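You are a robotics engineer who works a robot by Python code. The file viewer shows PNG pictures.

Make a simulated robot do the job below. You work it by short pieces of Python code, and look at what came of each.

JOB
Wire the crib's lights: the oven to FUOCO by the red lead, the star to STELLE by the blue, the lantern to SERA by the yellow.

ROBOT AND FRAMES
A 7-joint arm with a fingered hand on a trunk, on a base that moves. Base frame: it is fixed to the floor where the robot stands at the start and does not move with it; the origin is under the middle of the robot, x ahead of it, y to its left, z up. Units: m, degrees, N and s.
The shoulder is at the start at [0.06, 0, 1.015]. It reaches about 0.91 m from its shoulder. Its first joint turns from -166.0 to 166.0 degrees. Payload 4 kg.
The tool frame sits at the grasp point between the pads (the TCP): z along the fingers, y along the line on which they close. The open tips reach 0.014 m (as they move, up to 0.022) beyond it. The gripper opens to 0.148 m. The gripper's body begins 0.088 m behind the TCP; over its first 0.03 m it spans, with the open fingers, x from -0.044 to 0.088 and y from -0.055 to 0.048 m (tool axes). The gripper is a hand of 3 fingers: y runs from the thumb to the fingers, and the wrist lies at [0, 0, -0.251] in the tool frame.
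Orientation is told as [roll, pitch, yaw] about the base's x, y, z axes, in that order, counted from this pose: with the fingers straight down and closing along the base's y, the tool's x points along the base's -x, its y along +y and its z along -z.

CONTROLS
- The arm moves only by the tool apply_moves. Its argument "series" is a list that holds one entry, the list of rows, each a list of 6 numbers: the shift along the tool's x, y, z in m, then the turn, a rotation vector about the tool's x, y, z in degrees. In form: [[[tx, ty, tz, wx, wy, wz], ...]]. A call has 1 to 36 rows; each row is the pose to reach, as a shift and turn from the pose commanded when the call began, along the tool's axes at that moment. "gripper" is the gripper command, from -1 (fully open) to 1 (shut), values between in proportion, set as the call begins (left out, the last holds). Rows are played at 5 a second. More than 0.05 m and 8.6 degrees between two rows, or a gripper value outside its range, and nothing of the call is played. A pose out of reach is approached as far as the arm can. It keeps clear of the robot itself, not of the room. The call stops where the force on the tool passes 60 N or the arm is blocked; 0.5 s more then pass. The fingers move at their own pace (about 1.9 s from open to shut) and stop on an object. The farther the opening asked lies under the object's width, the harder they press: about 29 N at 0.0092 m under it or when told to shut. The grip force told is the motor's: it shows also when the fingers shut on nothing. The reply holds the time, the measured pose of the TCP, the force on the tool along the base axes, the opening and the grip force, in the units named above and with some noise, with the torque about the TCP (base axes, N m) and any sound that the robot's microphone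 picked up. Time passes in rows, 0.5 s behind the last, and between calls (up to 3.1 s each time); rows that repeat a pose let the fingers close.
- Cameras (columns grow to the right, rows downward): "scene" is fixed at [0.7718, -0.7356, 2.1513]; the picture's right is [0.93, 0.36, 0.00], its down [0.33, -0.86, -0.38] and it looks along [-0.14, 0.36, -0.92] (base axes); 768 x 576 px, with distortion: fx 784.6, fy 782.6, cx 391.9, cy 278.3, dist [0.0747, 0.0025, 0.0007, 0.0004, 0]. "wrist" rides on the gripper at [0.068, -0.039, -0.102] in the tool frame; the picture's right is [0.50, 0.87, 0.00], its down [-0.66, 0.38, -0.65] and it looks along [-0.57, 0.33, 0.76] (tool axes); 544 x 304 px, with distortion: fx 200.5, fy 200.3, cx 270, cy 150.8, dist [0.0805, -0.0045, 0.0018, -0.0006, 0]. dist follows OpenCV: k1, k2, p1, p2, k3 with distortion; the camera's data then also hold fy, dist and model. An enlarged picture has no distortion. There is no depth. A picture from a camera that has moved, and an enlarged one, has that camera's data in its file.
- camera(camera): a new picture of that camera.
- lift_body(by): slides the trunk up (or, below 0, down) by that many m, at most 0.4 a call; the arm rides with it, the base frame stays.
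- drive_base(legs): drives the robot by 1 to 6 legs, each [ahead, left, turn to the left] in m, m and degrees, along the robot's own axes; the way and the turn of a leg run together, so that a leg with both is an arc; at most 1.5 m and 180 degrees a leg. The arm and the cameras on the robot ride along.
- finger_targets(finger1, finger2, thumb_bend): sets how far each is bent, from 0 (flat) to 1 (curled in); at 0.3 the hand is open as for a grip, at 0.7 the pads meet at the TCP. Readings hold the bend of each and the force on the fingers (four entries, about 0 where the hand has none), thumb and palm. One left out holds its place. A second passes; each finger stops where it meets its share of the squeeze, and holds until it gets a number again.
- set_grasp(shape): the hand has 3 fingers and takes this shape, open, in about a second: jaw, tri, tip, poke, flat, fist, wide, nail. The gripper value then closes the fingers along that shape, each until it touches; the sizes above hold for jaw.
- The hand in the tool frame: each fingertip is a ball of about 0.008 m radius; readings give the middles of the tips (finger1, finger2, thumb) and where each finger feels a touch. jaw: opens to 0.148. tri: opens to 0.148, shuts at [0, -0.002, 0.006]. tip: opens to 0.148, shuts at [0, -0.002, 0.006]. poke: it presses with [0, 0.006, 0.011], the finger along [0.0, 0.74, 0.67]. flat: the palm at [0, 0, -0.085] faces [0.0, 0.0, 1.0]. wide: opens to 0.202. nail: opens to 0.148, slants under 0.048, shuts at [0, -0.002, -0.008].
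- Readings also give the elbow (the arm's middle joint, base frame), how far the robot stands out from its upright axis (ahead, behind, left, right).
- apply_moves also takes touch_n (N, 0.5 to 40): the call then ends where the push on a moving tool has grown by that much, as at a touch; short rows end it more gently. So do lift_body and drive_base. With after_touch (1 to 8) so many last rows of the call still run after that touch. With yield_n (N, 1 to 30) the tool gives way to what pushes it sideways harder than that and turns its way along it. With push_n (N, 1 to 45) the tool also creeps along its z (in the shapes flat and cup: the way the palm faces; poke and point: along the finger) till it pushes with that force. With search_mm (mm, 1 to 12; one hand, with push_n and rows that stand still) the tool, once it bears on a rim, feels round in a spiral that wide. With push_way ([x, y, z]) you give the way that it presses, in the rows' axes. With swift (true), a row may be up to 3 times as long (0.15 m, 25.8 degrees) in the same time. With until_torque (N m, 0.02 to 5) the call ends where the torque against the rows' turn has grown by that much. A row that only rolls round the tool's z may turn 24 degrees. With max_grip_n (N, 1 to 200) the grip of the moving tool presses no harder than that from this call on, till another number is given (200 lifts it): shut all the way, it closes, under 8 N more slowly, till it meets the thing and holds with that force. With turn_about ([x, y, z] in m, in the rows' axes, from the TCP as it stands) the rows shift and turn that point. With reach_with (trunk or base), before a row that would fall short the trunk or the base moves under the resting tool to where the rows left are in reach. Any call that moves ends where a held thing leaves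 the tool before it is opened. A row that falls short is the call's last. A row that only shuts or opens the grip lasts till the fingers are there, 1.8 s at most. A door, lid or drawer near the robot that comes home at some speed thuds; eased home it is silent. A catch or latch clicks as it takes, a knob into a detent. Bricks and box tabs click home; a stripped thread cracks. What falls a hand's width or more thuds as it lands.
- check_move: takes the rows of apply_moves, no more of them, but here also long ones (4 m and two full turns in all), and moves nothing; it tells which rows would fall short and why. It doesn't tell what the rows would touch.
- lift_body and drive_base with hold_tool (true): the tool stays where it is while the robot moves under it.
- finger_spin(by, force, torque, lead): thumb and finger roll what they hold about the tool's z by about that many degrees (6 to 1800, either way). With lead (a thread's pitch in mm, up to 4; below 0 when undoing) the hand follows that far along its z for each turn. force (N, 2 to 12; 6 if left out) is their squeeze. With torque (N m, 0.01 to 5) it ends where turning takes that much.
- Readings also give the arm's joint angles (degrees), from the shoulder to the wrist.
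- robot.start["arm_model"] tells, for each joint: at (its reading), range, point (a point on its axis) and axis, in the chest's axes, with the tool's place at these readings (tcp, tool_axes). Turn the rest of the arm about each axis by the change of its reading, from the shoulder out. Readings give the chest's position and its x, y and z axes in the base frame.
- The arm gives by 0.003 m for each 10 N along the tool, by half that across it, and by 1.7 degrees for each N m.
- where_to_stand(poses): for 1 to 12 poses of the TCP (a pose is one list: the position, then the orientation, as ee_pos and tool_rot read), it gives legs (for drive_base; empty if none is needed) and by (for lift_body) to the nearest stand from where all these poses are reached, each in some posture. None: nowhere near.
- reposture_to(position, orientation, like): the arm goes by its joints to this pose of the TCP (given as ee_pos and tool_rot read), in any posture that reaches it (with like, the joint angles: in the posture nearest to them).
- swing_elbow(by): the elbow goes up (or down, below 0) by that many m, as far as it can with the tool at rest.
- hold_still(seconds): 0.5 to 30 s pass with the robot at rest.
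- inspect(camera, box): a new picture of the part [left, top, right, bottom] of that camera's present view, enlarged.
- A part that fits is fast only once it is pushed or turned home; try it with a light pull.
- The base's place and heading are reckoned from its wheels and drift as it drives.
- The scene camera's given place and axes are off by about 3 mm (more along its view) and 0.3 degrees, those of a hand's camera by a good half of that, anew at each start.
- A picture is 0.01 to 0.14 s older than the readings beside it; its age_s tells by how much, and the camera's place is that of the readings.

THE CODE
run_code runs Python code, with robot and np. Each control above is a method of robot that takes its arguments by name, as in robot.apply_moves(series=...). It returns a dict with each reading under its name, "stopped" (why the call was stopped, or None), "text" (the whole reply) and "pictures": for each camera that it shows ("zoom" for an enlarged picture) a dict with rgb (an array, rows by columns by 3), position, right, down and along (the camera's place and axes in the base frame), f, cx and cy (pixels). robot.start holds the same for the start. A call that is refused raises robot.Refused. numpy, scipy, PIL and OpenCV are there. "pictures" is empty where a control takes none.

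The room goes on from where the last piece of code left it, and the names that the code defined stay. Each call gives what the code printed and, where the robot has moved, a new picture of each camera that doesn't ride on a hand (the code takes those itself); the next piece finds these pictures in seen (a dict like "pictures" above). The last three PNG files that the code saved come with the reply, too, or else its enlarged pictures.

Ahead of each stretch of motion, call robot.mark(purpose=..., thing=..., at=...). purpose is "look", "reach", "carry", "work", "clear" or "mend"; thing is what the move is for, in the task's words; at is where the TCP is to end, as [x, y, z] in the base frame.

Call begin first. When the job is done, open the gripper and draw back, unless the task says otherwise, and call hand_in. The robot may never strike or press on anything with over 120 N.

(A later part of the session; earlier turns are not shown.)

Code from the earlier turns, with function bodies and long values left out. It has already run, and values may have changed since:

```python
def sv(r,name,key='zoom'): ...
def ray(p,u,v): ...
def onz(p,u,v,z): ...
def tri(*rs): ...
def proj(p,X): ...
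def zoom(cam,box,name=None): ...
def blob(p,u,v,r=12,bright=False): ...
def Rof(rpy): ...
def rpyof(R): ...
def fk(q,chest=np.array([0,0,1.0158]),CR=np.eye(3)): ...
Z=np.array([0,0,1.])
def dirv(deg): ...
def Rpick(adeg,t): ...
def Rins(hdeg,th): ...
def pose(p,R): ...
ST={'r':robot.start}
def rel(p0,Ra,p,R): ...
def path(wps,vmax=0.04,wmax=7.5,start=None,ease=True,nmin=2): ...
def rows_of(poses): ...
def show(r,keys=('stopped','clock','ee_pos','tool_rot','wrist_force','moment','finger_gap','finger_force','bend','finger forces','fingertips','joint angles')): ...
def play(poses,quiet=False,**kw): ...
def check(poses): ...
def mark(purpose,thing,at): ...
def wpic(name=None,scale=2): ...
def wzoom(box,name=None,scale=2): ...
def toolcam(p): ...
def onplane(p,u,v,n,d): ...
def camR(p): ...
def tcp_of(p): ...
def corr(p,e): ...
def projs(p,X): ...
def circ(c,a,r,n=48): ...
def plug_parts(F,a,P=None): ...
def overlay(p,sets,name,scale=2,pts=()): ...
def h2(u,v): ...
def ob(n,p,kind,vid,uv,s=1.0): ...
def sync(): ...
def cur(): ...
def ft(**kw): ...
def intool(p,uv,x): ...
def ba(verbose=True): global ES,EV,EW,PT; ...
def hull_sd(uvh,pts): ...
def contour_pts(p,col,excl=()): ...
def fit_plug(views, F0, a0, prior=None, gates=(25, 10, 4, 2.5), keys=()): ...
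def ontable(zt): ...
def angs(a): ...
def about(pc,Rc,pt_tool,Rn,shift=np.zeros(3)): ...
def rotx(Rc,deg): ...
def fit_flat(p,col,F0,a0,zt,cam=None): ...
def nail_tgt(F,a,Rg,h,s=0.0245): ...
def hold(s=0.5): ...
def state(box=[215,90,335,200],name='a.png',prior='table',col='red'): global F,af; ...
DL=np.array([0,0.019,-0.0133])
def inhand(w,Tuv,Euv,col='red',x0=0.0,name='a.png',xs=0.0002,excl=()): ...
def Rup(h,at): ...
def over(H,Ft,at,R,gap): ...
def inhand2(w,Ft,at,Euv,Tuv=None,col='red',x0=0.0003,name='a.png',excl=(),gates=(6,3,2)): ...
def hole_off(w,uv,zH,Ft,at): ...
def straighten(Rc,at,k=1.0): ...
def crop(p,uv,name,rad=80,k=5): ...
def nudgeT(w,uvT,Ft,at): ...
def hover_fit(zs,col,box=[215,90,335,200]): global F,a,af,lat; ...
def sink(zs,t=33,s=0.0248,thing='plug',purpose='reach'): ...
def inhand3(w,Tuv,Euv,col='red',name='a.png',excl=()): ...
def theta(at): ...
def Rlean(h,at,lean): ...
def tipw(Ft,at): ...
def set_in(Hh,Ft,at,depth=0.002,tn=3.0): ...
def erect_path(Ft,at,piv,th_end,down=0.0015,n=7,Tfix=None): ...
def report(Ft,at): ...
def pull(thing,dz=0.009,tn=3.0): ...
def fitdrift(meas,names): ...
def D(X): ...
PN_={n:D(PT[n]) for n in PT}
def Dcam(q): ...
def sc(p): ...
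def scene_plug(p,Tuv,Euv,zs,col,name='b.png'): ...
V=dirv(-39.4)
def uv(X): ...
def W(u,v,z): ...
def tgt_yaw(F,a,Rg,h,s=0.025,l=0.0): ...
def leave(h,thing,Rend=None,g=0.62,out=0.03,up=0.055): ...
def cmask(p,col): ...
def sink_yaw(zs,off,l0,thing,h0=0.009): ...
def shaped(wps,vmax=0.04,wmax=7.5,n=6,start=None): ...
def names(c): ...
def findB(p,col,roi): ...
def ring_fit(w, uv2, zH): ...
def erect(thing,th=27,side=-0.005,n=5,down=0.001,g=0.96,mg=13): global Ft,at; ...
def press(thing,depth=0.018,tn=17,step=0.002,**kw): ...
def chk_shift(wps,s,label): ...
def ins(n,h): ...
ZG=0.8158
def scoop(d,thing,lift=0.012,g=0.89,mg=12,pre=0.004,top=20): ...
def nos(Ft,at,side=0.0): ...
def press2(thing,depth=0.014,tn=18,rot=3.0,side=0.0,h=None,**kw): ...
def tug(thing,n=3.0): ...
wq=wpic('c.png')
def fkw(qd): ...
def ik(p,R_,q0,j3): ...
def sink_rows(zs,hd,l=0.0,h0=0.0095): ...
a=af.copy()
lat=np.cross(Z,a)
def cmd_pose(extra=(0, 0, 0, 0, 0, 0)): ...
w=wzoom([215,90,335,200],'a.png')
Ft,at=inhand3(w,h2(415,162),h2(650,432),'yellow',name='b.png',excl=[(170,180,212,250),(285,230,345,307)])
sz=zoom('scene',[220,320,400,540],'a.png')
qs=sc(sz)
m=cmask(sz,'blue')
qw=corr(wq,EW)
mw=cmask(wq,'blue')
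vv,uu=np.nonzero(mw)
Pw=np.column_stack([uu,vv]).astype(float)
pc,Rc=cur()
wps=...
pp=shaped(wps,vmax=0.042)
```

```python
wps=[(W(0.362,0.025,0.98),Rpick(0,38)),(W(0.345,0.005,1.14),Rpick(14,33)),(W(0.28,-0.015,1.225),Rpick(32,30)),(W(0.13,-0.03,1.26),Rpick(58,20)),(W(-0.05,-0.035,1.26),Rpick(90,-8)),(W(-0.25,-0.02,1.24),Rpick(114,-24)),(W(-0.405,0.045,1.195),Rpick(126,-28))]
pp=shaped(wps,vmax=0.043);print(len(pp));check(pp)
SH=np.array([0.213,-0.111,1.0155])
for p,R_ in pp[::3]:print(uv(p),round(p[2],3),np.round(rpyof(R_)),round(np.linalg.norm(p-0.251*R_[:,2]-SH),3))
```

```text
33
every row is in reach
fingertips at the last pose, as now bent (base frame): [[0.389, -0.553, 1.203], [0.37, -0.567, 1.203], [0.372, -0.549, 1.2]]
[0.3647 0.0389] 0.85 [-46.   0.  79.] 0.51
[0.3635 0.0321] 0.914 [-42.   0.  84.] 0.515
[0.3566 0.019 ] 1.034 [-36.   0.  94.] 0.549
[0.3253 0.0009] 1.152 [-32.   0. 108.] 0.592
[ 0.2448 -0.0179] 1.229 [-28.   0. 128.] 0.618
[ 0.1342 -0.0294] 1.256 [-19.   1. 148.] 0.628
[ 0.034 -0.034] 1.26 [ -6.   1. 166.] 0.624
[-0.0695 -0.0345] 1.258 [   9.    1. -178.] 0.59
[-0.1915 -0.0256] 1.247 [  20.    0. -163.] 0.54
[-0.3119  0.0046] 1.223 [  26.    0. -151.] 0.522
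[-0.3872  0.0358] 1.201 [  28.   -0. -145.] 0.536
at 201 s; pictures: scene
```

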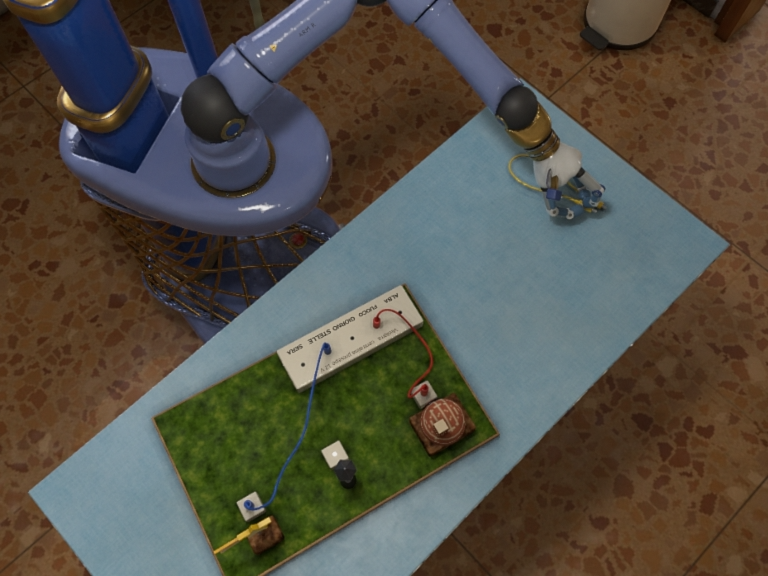

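```python
wps=[(W(0.363,0.028,1.0),Rpick(0,39)),(W(0.352,0.012,1.19),Rpick(12,36)),(W(0.275,-0.012,1.245),Rpick(32,31)),(W(0.13,-0.03,1.26),Rpick(58,21)),(W(-0.05,-0.035,1.26),Rpick(90,-8)),(W(-0.25,-0.02,1.24),Rpick(114,-24)),(W(-0.405,0.045,1.195),Rpick(126,-28))]
pp=shaped(wps,vmax=0.043);print(len(pp))
H=PN_['lantern'];Ri=Rlean(128,nos(Ft,at),13.5);hovL=over(H,Ft,at,Ri,0.011)
wps2=[(W(-0.395,0.055,1.135),Rpick(127,-29)),(W(-0.345,0.11,1.06),Rpick(128,-30)),(W(-0.29,0.165,0.988),Rpick(128,-31)),(W(-0.263,0.203,0.945),Ri),(hovL-0.010*V+Z*0.025,Ri),(hovL,Ri)]
pp2=shaped(wps2,vmax=0.026,n=3,start=pp[-1]);print(len(pp2))
t=robot.check_move(series=[rows_of(pp)])['text'];print(t);assert t.startswith('every row is in reach')
t=robot.check_move(series=[rows_of(pp[2::3]+pp2)])['text'];print(t);assert t.startswith('every row is in reach')
mark('carry','yellow lead: first plug toward the lantern socket',pp[-1][0])
r=play(pp,max_grip_n=9);sync()
wmid=wpic('c.png');smid=zoom('scene',[90,280,330,460],'b.png')
ok=r['stopped'] is None and min(r['finger forces'][:2])>2
if ok:
    pp2=shaped(wps2,vmax=0.026,n=3)
    mark('carry','yellow lead: first plug to the lantern socket',hovL)
    r=play(pp2)
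    sync();w0=wzoom([215,90,335,200],'b.png');w=wzoom([225,95,285,140],'a.png');wp=wpic('c.png')
    print(cur()[0],hovL); print('pred hole',projs(corr(w,EW),H)*2,'pred T',projs(corr(toolcam(w),EW),Ft+0.0075*at)*2)
```

```text
35
18
every row is in reach
fingertips at the last pose, as now bent (base frame): [[0.389, -0.553, 1.203], [0.37, -0.567, 1.203], [0.372, -0.549, 1.2]]
every row is in reach
fingertips at the last pose, as now bent (base frame): [[0.614, -0.548, 0.879], [0.595, -0.563, 0.879], [0.596, -0.545, 0.876]]
{'stopped': None, 'clock': 208.8, 'ee_pos': [0.379, -0.5593, 1.192], 'tool_rot': [27.6, 0.1, -144.3], 'wrist_force': [0.8, -0.5, -0.8], 'moment': [-0.01, 0.01, 0.0], 'finger_gap': 0.0087, 'finger_force': 8.6, 'bend': [0.73, 0.72, 0.62], 'finger forces': [9.6, 9.2, 0.0, 0.1, 2.1, 0.0], 'fingertips': [[0.0111, 0.0055, -0.0078], [-0.0124, 0.005, -0.0085], [0.0004, -0.008, -0.0112]], 'joint angles': [-38.8, -34.3, -72.8, 83.5, -40.3, 78.2, 13.6]}
['touch: [[0.0043, 0.0056, -0.0041], [-0.0057, 0.0075, -0.0044], [0.0007, -0.0035, -0.005]]', "joints allow a turn about the tool's z of: [190.0, -200.0]"]
{'stopped': None, 'clock': 215.3, 'ee_pos': [0.608, -0.5529, 0.8721], 'tool_rot': [32.1, -0.1, -141.6], 'wrist_force': [0.5, 0.2, 0.5], 'moment': [0.01, 0.0, -0.01], 'finger_gap': 0.0087, 'finger_force': 8.9, 'bend': [0.73, 0.72, 0.62], 'finger forces': [9.5, 9.8, 0.0, 0.1, 1.4, 0.0], 'fingertips': [[0.0111, 0.0055, -0.0078], [-0.0124, 0.005, -0.0085], [0.0004, -0.008, -0.0112]], 'joint angles': [-92.8, -44.5, -124.4, 103.8, -79.4, 35.5, 64.1]}
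['touch: [[0.0056, 0.0054, -0.0036], [-0.0066, 0.0065, -0.0047], [-0.0001, -0.0034, -0.0049]]', "joints allow a turn about the tool's z of: [120.0, -230.0]"]
[ 0.6066 -0.5536  0.8722] [ 0.6046 -0.5546  0.8712]
pred hole [[345.1152 169.2993]] pred T [[494.9875 329.8251]]
at 216 s; pictures: scene, b.png, a.png, c.png
```

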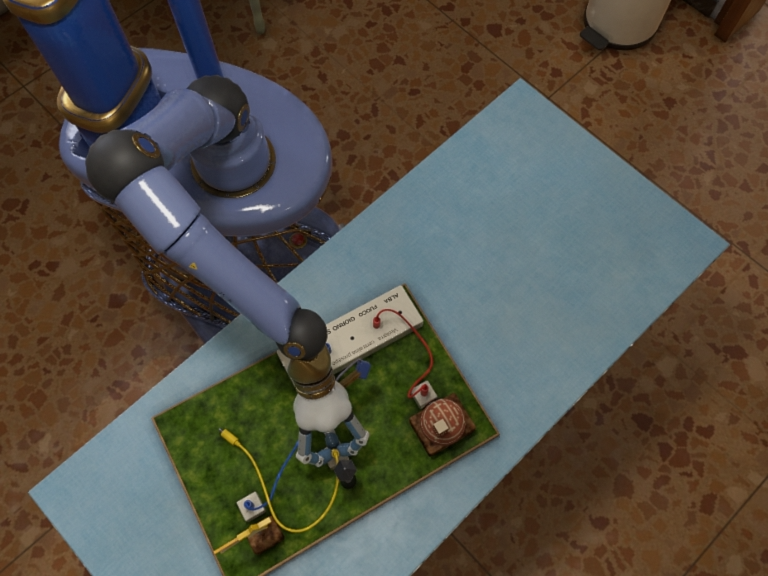

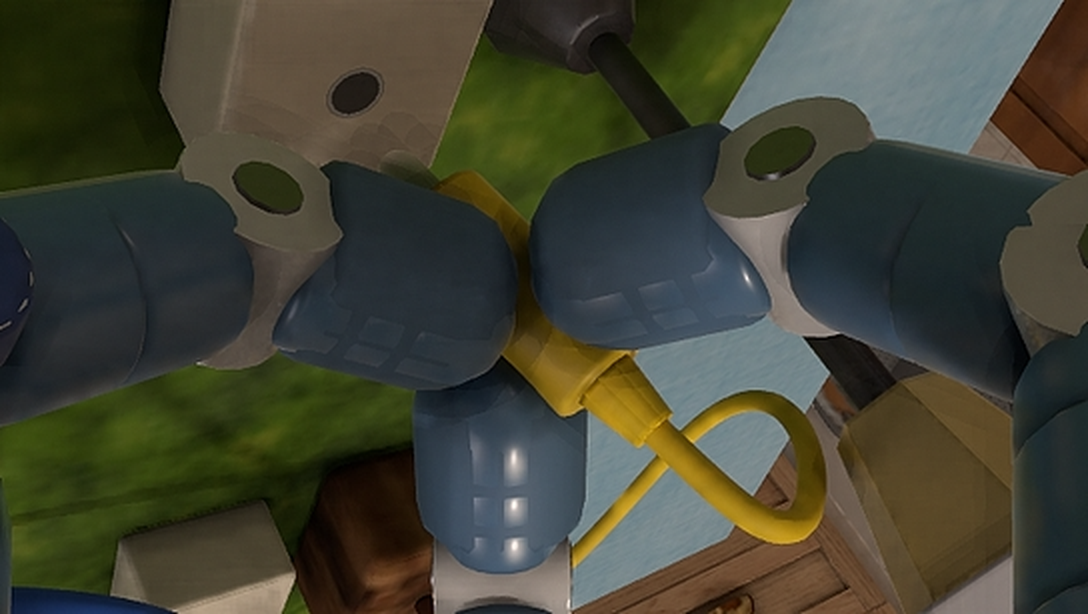

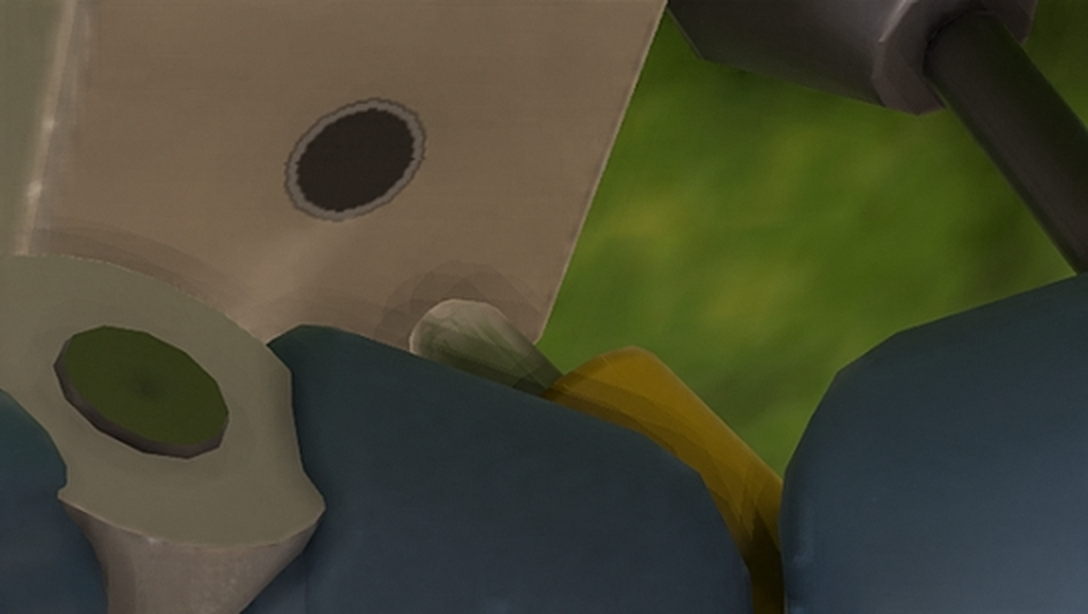

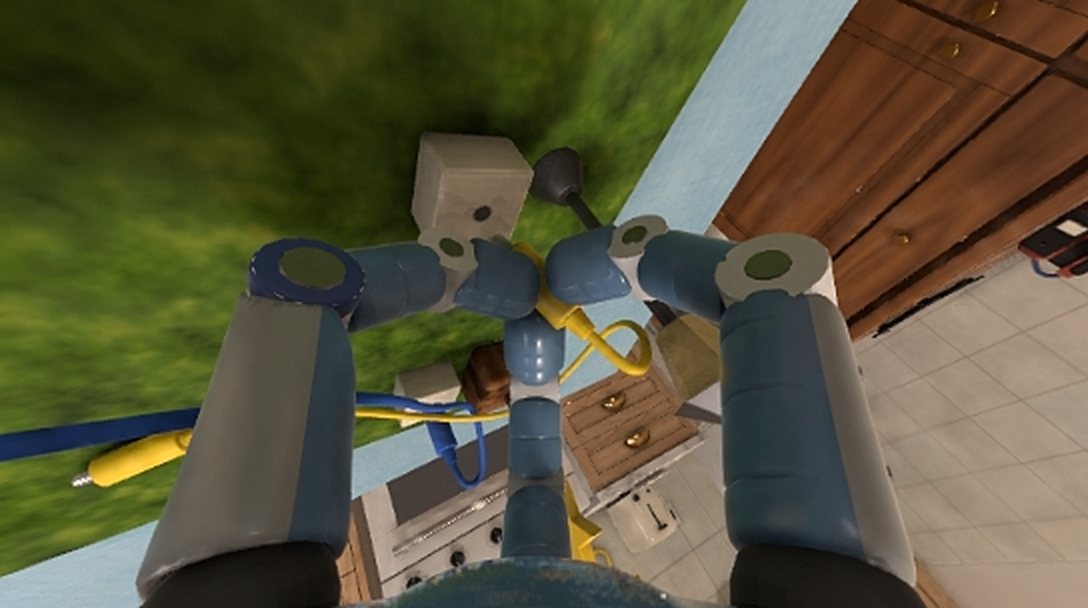

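```python
Ft,at=inhand3(w0,h2(403,173),h2(655,430),'yellow',name='c.png',excl=[(335,185,544,307)])
Ft,at=nudgeT(w,h2(460,347),Ft,at);print(Ft,at,theta(at))
Hr,rad,sd=ring_fit(w,(356,160),H[2]);print(Hr,rad,sd)
Hh,Tw,aw=hole_off(w,h2(356,160),H[2],Ft,at)
overlay(corr(toolcam(w),EW),plug_parts(Ft,at),'a.png')
sz=zoom('scene',[200,400,400,550],'b.png')
```

```text
keys [-0.0004 -0.0144  0.0135] [-0.0004  0.0188 -0.0129] 0.04237366966858885 theta 51.44865866909231
fit [-0.001  -0.0085  0.0099] [-0.0278 -0.7536  0.6568] [(109, 0.74)] theta 48.92535858048057 side -1.5903103234189564
  s 0.0195 x 0.006 n 0.0011
  s 0.0207 x -0.0062 n 0.0012
  s 0.0136 x 0.0005 n 0.0079
[-0.001  -0.009   0.0101] [-0.0268 -0.76    0.6494] 49.489749090672504
[ 0.6032 -0.5517  0.8371] 0.0032765994069262243 5.45530959508259e-05
hole [ 0.6032 -0.5517  0.8371] tip [ 0.6023 -0.5503  0.8492] d [ 0.0009 -0.0014 -0.0122] axis [-0.2065  0.2154 -0.9545] tilt 17.359647239754324
at 216 s; pictures: c.png, a.png, b.png
```

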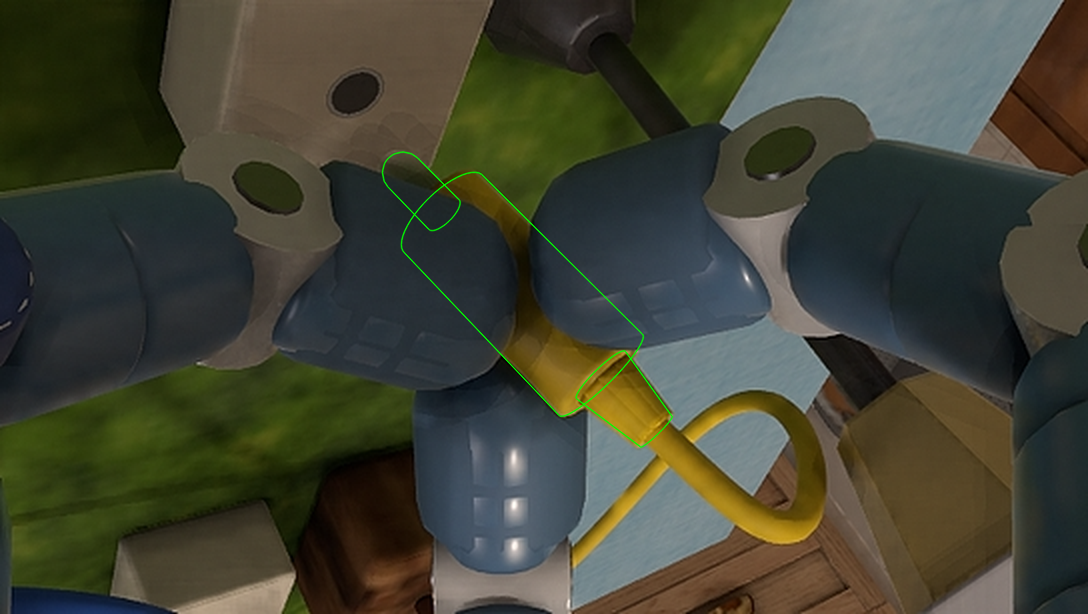

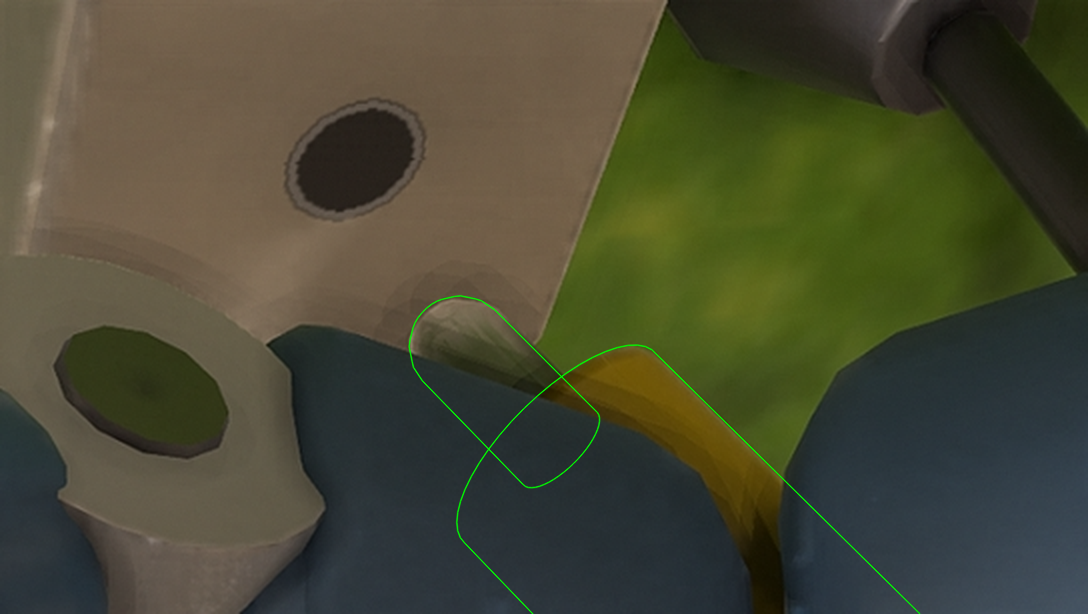

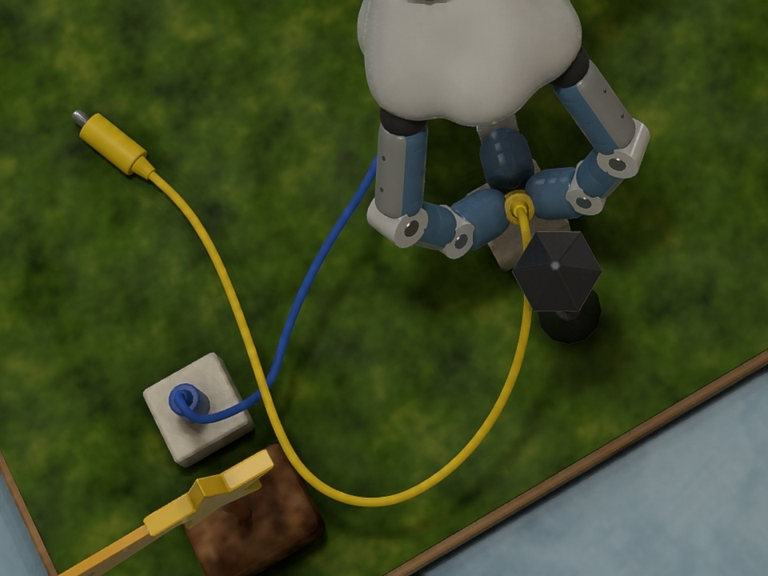

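```python
pp=set_in(Hh+np.array([0,-0.0002,0]),Ft,at,depth=0.0028)
print([np.round(p[0]-cur()[0],4) for p in pp])
mark('carry','yellow lead: pin into the lantern socket',pp[-1][0])
r=play(pp,touch_n=3)
sync();w0=wzoom([215,90,335,200],'b.png');w=wzoom([225,95,285,140],'a.png');print(cur()[0])
```

```text
[array([ 0.0004, -0.0011, -0.005 ]), array([ 0.0004, -0.0011, -0.0101]), array([ 0.0004, -0.0011, -0.0116]), array([ 0.0004, -0.0011, -0.0131]), array([ 0.0004, -0.0011, -0.0146]), array([ 0.0004, -0.0011, -0.0161]), array([ 0.0004, -0.0011, -0.0174])]
{'stopped': "stopped in row 7: the force on the tool changed by as much as was asked; the commanded pose now lies on the row's line, as far along as the tool got", 'clock': 217.7, 'ee_pos': [0.6079, -0.555, 0.8575], 'tool_rot': [32.2, -0.1, -141.7], 'wrist_force': [-0.2, -0.6, 1.9], 'moment': [0.01, -0.01, 0.02], 'finger_gap': 0.0089, 'finger_force': 9.3, 'bend': [0.73, 0.72, 0.89], 'finger forces': [9.1, 9.3, 0.0, 0.0, 2.5, 0.0], 'fingertips': [[0.0111, 0.0055, -0.0078], [-0.0115, 0.005, -0.0082], [-0.0004, -0.0078, -0.0113]], 'joint angles': [-93.9, -45.8, -126.1, 104.2, -82.5, 34.4, 66.8]}
['touch: [[0.005, 0.0061, -0.0042], [-0.0063, 0.0066, -0.0043], [-0.001, -0.0028, -0.005]]', "joints allow a turn about the tool's z of: [110.0, -240.0]", "stopped in row 7: the force on the tool changed by as much as was asked; the commanded pose now lies on the row's line, as far along as the tool got"]
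[ 0.6068 -0.5549  0.8564]
at 218 s; pictures: scene, b.png, a.png
```

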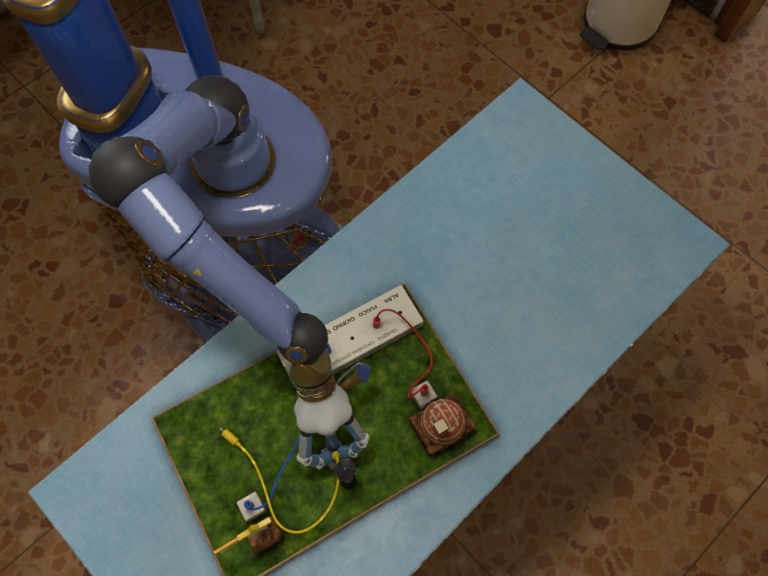

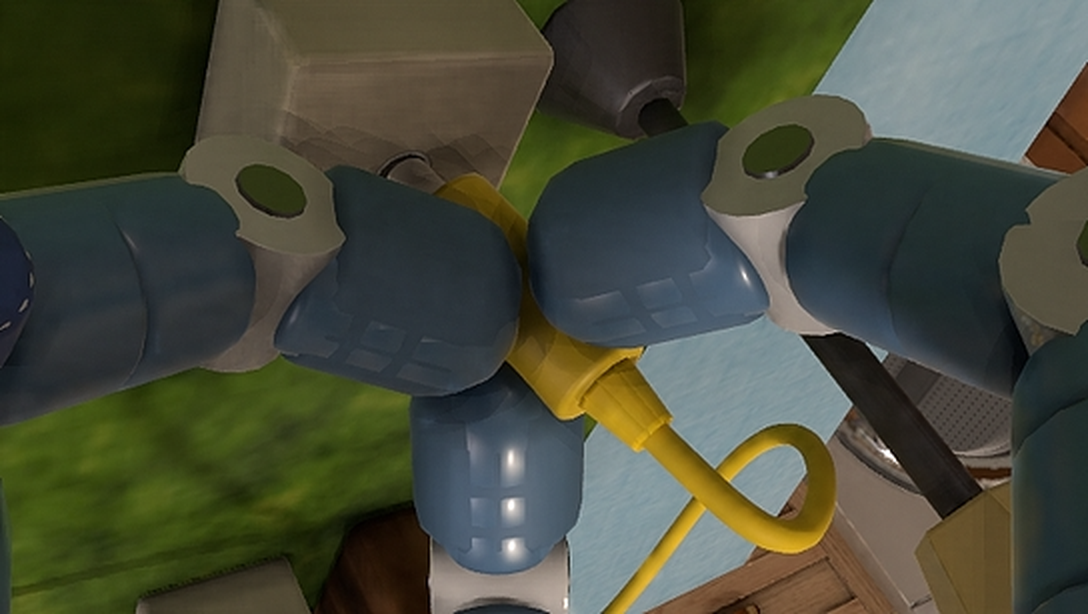

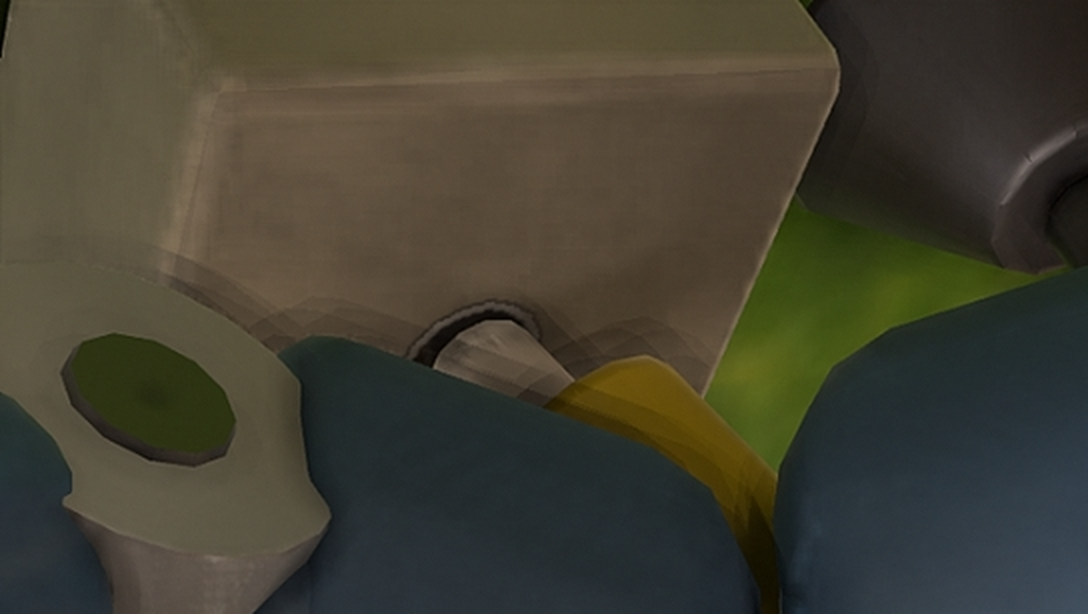

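```python
Ft,at=nudgeT(w,h2(476,364),Ft,at);print(Ft,at,theta(at))
r=erect('yellow lead in the lantern socket',th=30,side=-0.01,g=0.98,mg=13,down=0.0013)
w0=wzoom([215,90,335,200],'b.png');w=wzoom([225,95,285,140],'a.png');print(cur()[0])
overlay(corr(toolcam(w0),EW),plug_parts(Ft,at),'b.png')
```

```text
[-0.0012 -0.008   0.0097] [-0.0368 -0.751   0.6593] 48.72188270493711
{'stopped': None, 'clock': 219.0, 'ee_pos': [0.6024, -0.5469, 0.8582], 'tool_rot': [30.4, 0.6, -141.6], 'wrist_force': [1.6, -2.3, 2.5], 'moment': [-0.04, -0.03, 0.0], 'finger_gap': 0.0083, 'finger_force': 12.5, 'bend': [0.73, 0.72, 0.9], 'finger forces': [14.1, 13.6, 0.0, 0.0, 2.6, 0.1], 'fingertips': [[0.0122, 0.0057, -0.0083], [-0.0118, 0.0046, -0.0077], [0.0, -0.007, -0.0123]], 'joint angles': [-92.4, -45.8, -124.4, 104.4, -78.8, 35.5, 63.6]}
['touch: [[0.007, 0.0067, -0.0044], [-0.0058, 0.0063, -0.0042], [-0.0008, -0.0014, -0.0067]]', "joints allow a turn about the tool's z of: [120.0, -230.0]"]
[ 0.6009 -0.5484  0.8577]
at 221 s; pictures: scene, a.png, b.png
```

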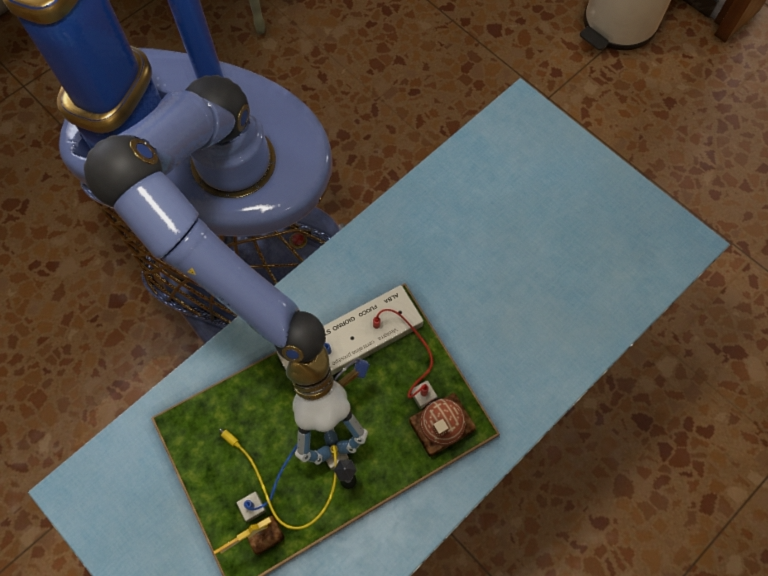

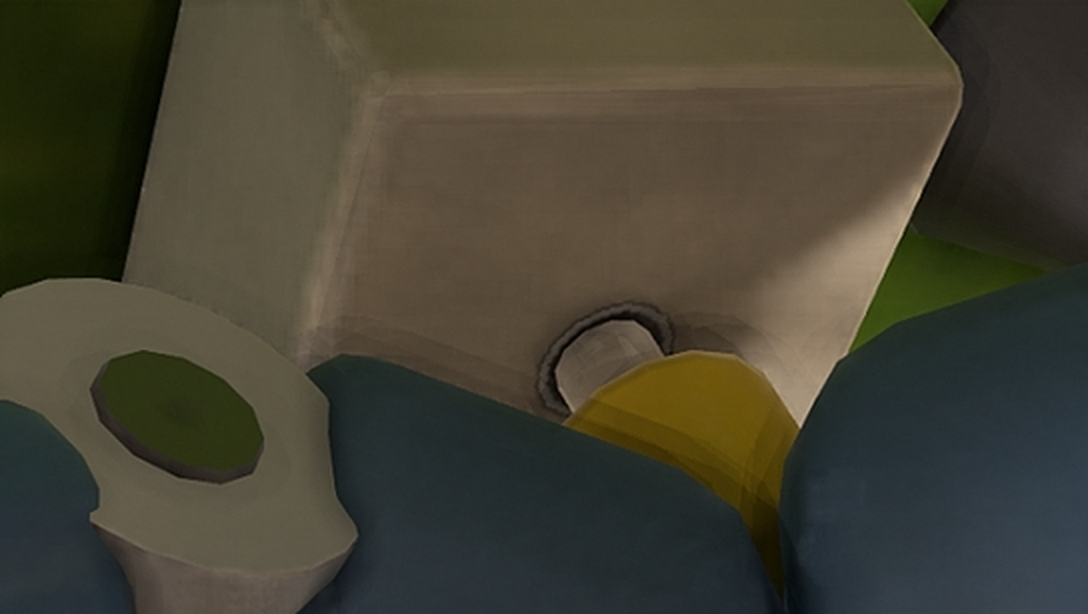

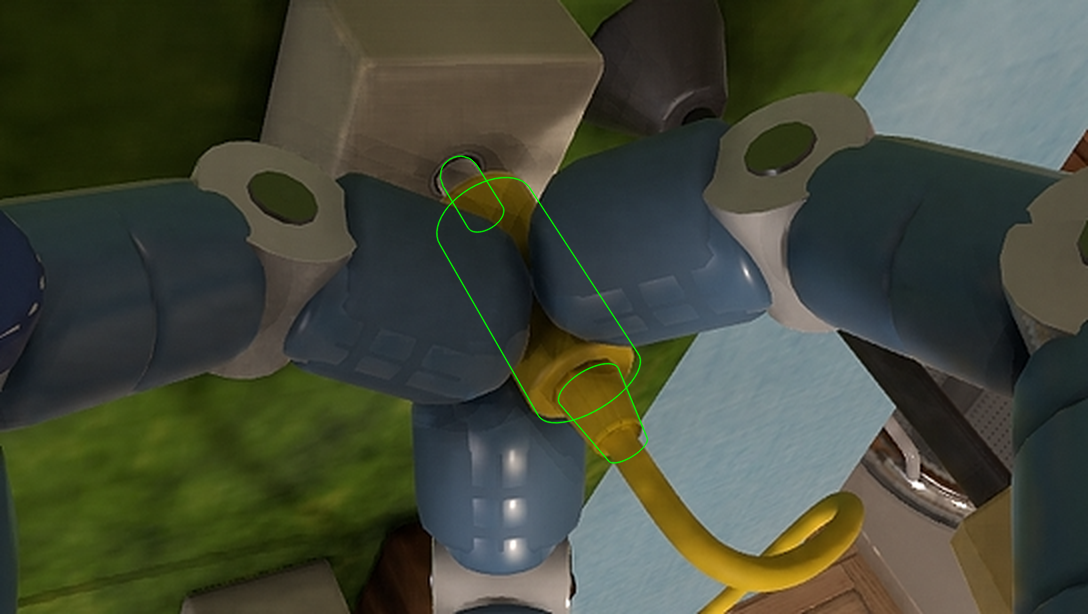

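```python
r=press2('yellow lead: plug in the lantern socket',depth=0.014,rot=0.0,max_grip_n=19)
w0=wzoom([215,90,335,200],'b.png');w=wzoom([225,95,285,140],'a.png')
```

```text
{'stopped': None, 'clock': 223.8, 'ee_pos': [0.6023, -0.5475, 0.8488], 'tool_rot': [30.7, 0.5, -141.7], 'wrist_force': [2.0, -1.9, 12.7], 'moment': [-0.05, -0.03, 0.02], 'finger_gap': 0.0076, 'finger_force': 18.9, 'bend': [0.72, 0.72, 0.9], 'finger forces': [21.5, 22.4, 0.0, 0.0, 5.1, 0.0], 'fingertips': [[0.0108, 0.0072, -0.0089], [-0.0123, 0.0067, -0.0091], [0.0, -0.0051, -0.0138]], 'joint angles': [-93.1, -46.5, -125.7, 104.8, -81.2, 34.6, 65.8]}
['touch: [[0.0052, 0.0082, -0.0026], [-0.0061, 0.008, -0.0042], [-0.0009, -0.0001, -0.0057]]', "joints allow a turn about the tool's z of: [110.0, -240.0]", 'heard: snap']
went [ 0.0002 -0.     -0.0099]
at 224 s; pictures: scene, b.png, a.png
```

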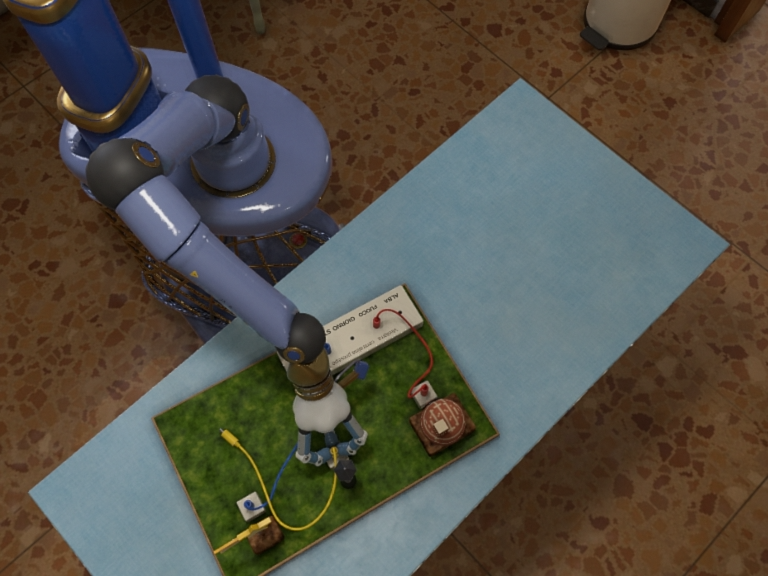

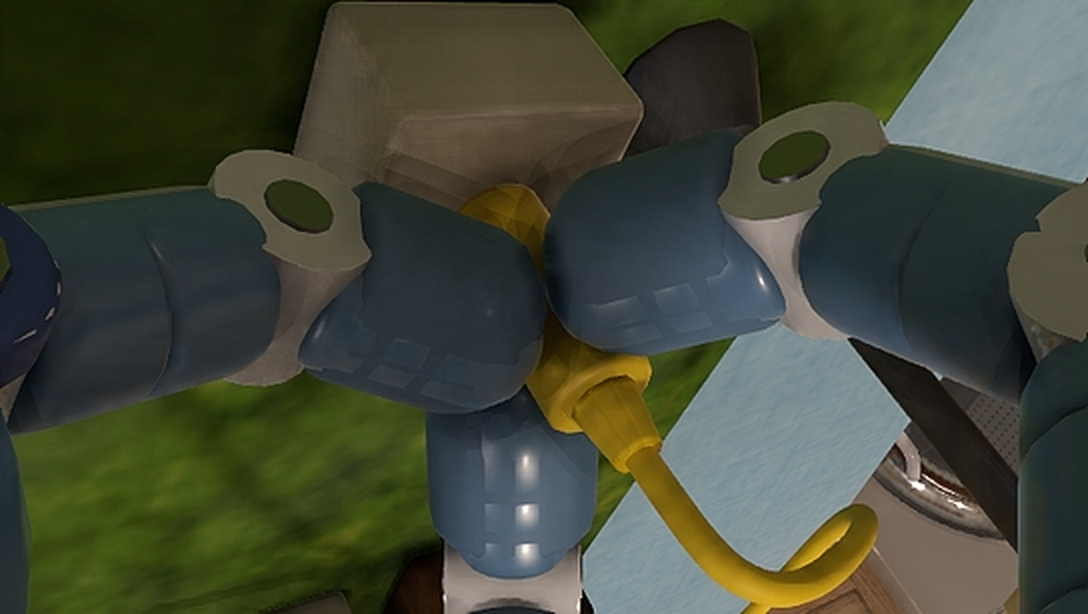

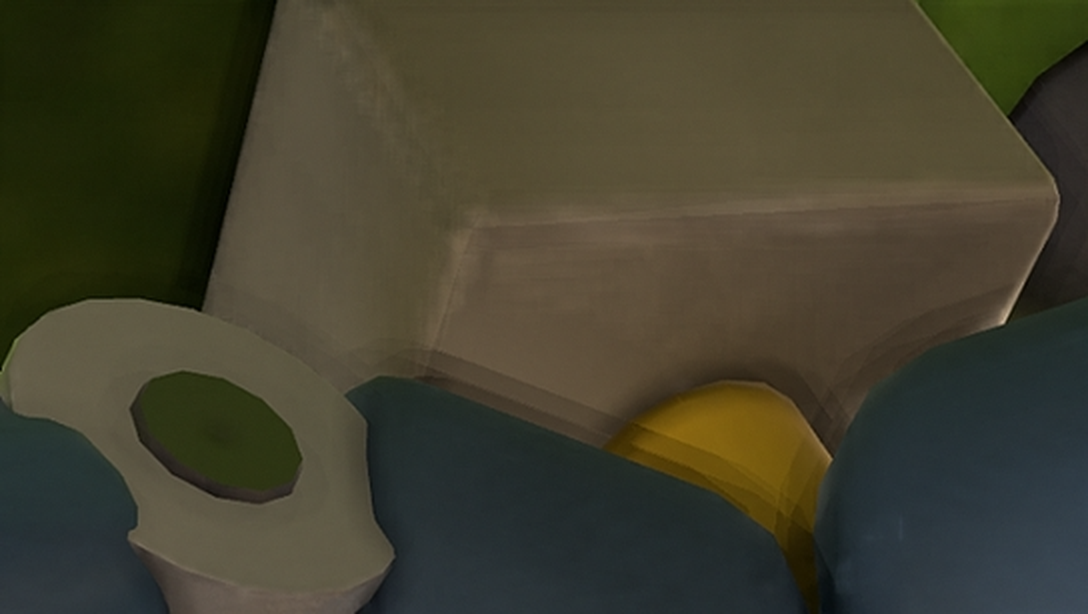

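```python
def tug(thing,n=3.5):
    pc,Rc=cur();f0=max(0,ST['r']['wrist_force'][2]);dz=(f0+n)/2100
    mark('work',thing+': light pull',pc+Z*0.002)
    r=play([(pc+Z*dz*k,Rc) for k in (0.35,0.68,0.88,1.0)]);sync();print('went',cur()[0]-pc);return r
r=tug('yellow lead: plug in the lantern socket')
w=wzoom([225,95,285,140],'a.png')
sz=zoom('scene',[195,410,275,470],'b.png');wp=wpic('c.png')
```

```text
{'stopped': None, 'clock': 225.2, 'ee_pos': [0.6023, -0.5493, 0.8494], 'tool_rot': [30.2, 0.6, -141.7], 'wrist_force': [-0.1, 0.0, -4.3], 'moment': [0.0, -0.01, -0.01], 'finger_gap': 0.0078, 'finger_force': 18.6, 'bend': [0.72, 0.72, 0.89], 'finger forces': [18.7, 18.9, 0.0, 0.1, 7.3, 0.0], 'fingertips': [[0.0111, 0.0062, -0.0071], [-0.0119, 0.0063, -0.008], [-0.0004, -0.0062, -0.0123]], 'joint angles': [-92.8, -46.6, -125.1, 104.4, -80.0, 35.2, 64.5]}
['touch: [[0.0049, 0.007, -0.0031], [-0.0061, 0.0062, -0.0039], [-0.0011, -0.001, -0.0044]]', "joints allow a turn about the tool's z of: [120.0, -230.0]"]
went [ 0.0001 -0.0002  0.0006]
at 225 s; pictures: scene, a.png, b.png, c.png
```

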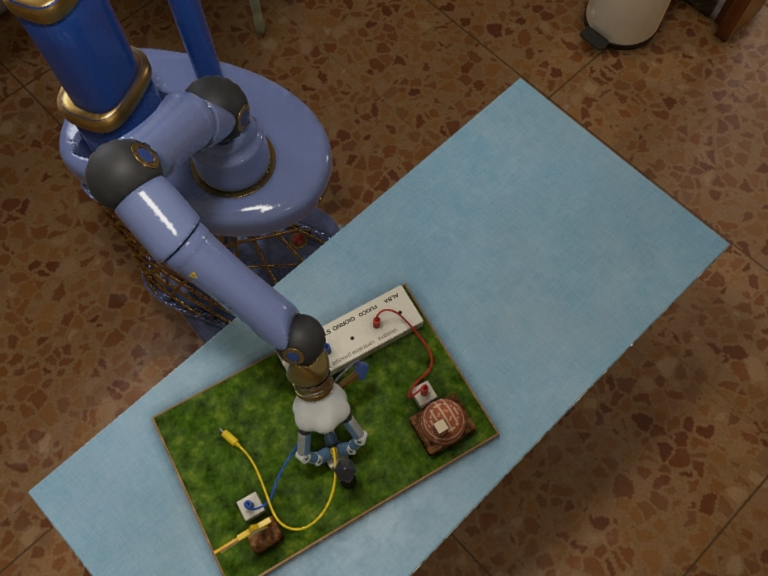

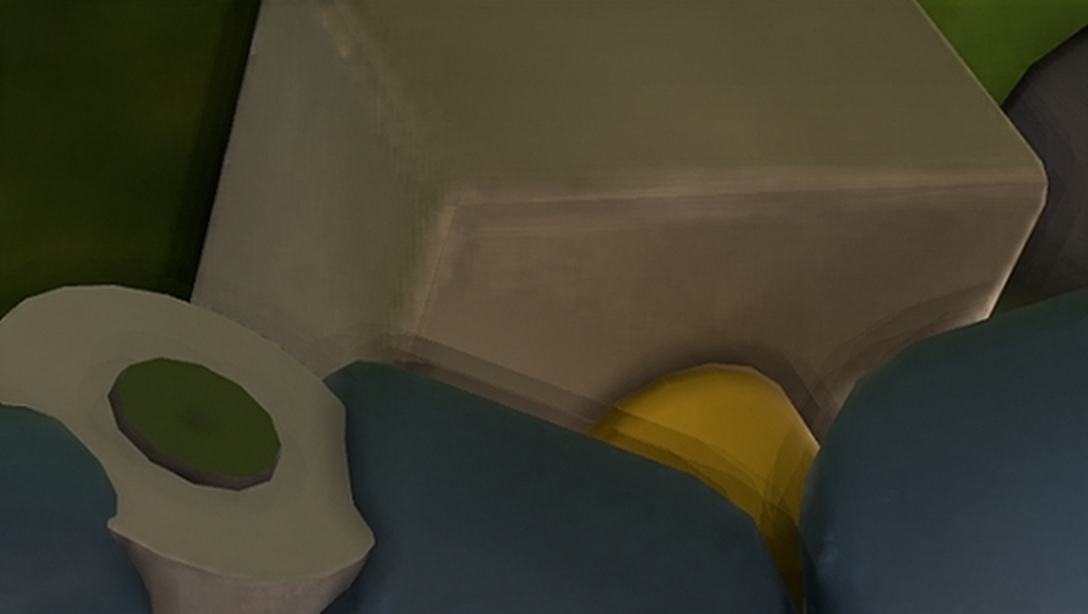

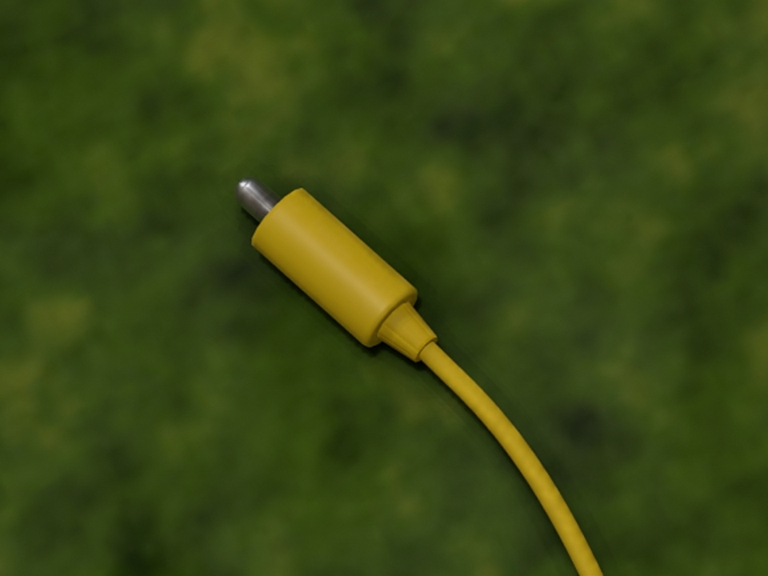

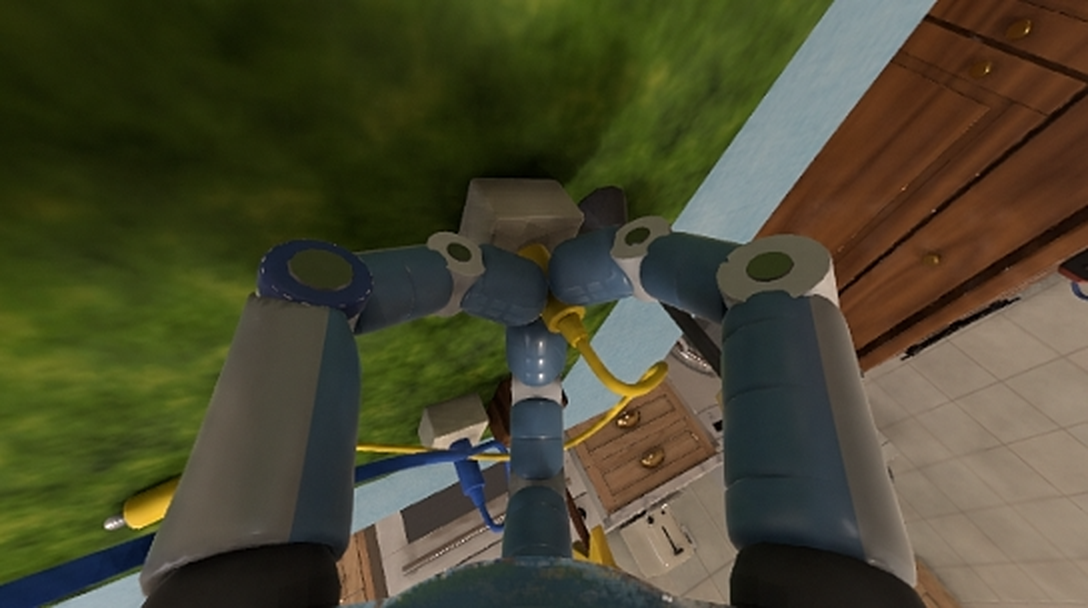

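```python
qs=sc(sz);wz=wzoom([30,225,110,270],'c.png');qw=corr(wz,EW)
Tt,e=tri(ray(qs,251,195),ray(corr(wp,EW),*h2(113,523)));print('T',Tt,e)
E_=onz(qs,428,352,ZG+0.008);a0=(Tt-E_)/np.linalg.norm(Tt-E_)
Ff,aff,e=fit_plug([(qs,contour_pts(sz,'yellow')),(qw,contour_pts(wz,'yellow'))],Tt-0.0075*a0,a0,gates=(10,5,3),keys=[(qs,'T',(251,195),1.0),(qs,'E',(428,352),1.0)]);print(Ff,angs(aff),e,uv(Ff))
overlay(qs,plug_parts(Ff,aff),'b.png',scale=1);overlay(qw,plug_parts(Ff,aff),'c.png')
F,af=scene_plug(sz,(251,195),(428,352),ZG,'yellow',None);print(uv(F))
```

```text
T [ 0.4071 -0.5801  0.8204] [0.0002, 0.0002]
[ 0.4142 -0.5823  0.8204] (161.0, 3.9) [(263, 1.17), (178, 1.51)] [-0.4019  0.0878]
scene plug [ 0.4141 -0.5823  0.8223] (160.9, -0.0) [(264, 0.86)] len 0.04292031128439045
[-0.402   0.0876]
at 225 s; pictures: b.png, c.png
```

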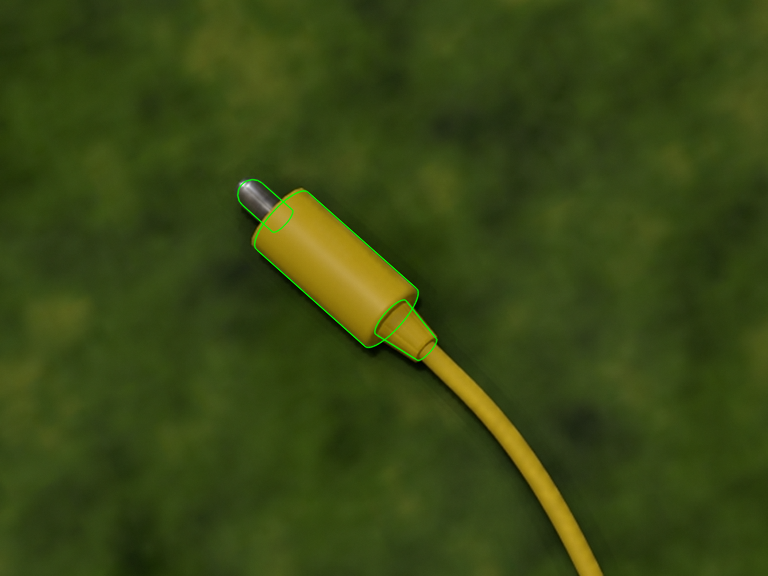

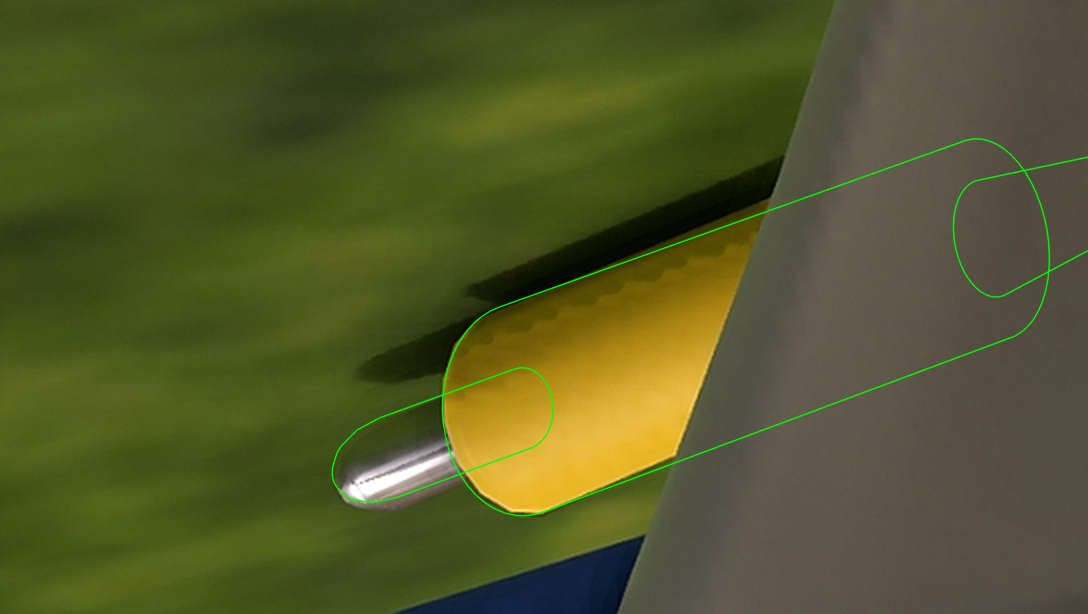

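```python
ZG=0.8152
sync();pc,Rc=cur();hv=dirv(128)
a=af.copy();a[2]=0;a/=np.linalg.norm(a);lat=np.cross(Z,a);ad=angs(a)[0]%360
Rg=Rpick(ad,33);hov=nail_tgt(F,a,Rg,ZG+0.024,s=0.025);p0_=nail_tgt(F,a,Rg,ZG+0.008)
lead=[(pc-Z*0.001+0.001*hv,Rc),(pc+0.006*hv+Z*0.004,Rc),(pc+0.014*hv+Z*0.016,Rc)]
mid=pc+0.026*hv+Z*0.10
p1=lead+path([(mid,Rpick(133,-20))],vmax=0.025,start=lead[-1],ease=False)
wps=[(W(-0.335,0.135,0.955),Rpick(148,3)),(hov+Z*0.04+0.004*a,Rpick(ad-2,27)),(hov,Rg)]
p2=path(wps,vmax=0.032,wmax=7.5,start=p1[-1]);print(len(p1),len(p2))
check(p1+p2)
scp=about(p0_,Rg,DL,rotx(Rg,14),Z*0.012);wr=scp[0]-0.251*scp[1][:,2];print('wrist',uv(wr),wr[2])
rest=[(p0_,Rg),scp,(W(-0.37,0.07,0.885),Rpick(155,25)),(W(-0.30,0.055,0.91),Rpick(142,-8))]+ins('SERA',130)
check(p1+p2+rest)
```

```text
7 11
every row is in reach
fingertips at the last pose, as now bent (base frame): [[0.439, -0.578, 0.844], [0.431, -0.599, 0.844], [0.428, -0.585, 0.854]]
wrist [-0.3342  0.2709] 1.0110222527301032
would fall short: row 20, 23 (row 20: joint 3, 6 at its end (1 is at the shoulder); short by 0.003 m and 2.0 degrees; another posture of the arm reaches the last pose; with reach_with the robot looks for a place from which the rows are in reach)
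fingertips at the last pose, as now bent (base frame): [[0.508, -0.429, 0.864], [0.491, -0.444, 0.864], [0.492, -0.427, 0.862]]
at 225 s; pictures: scene
```

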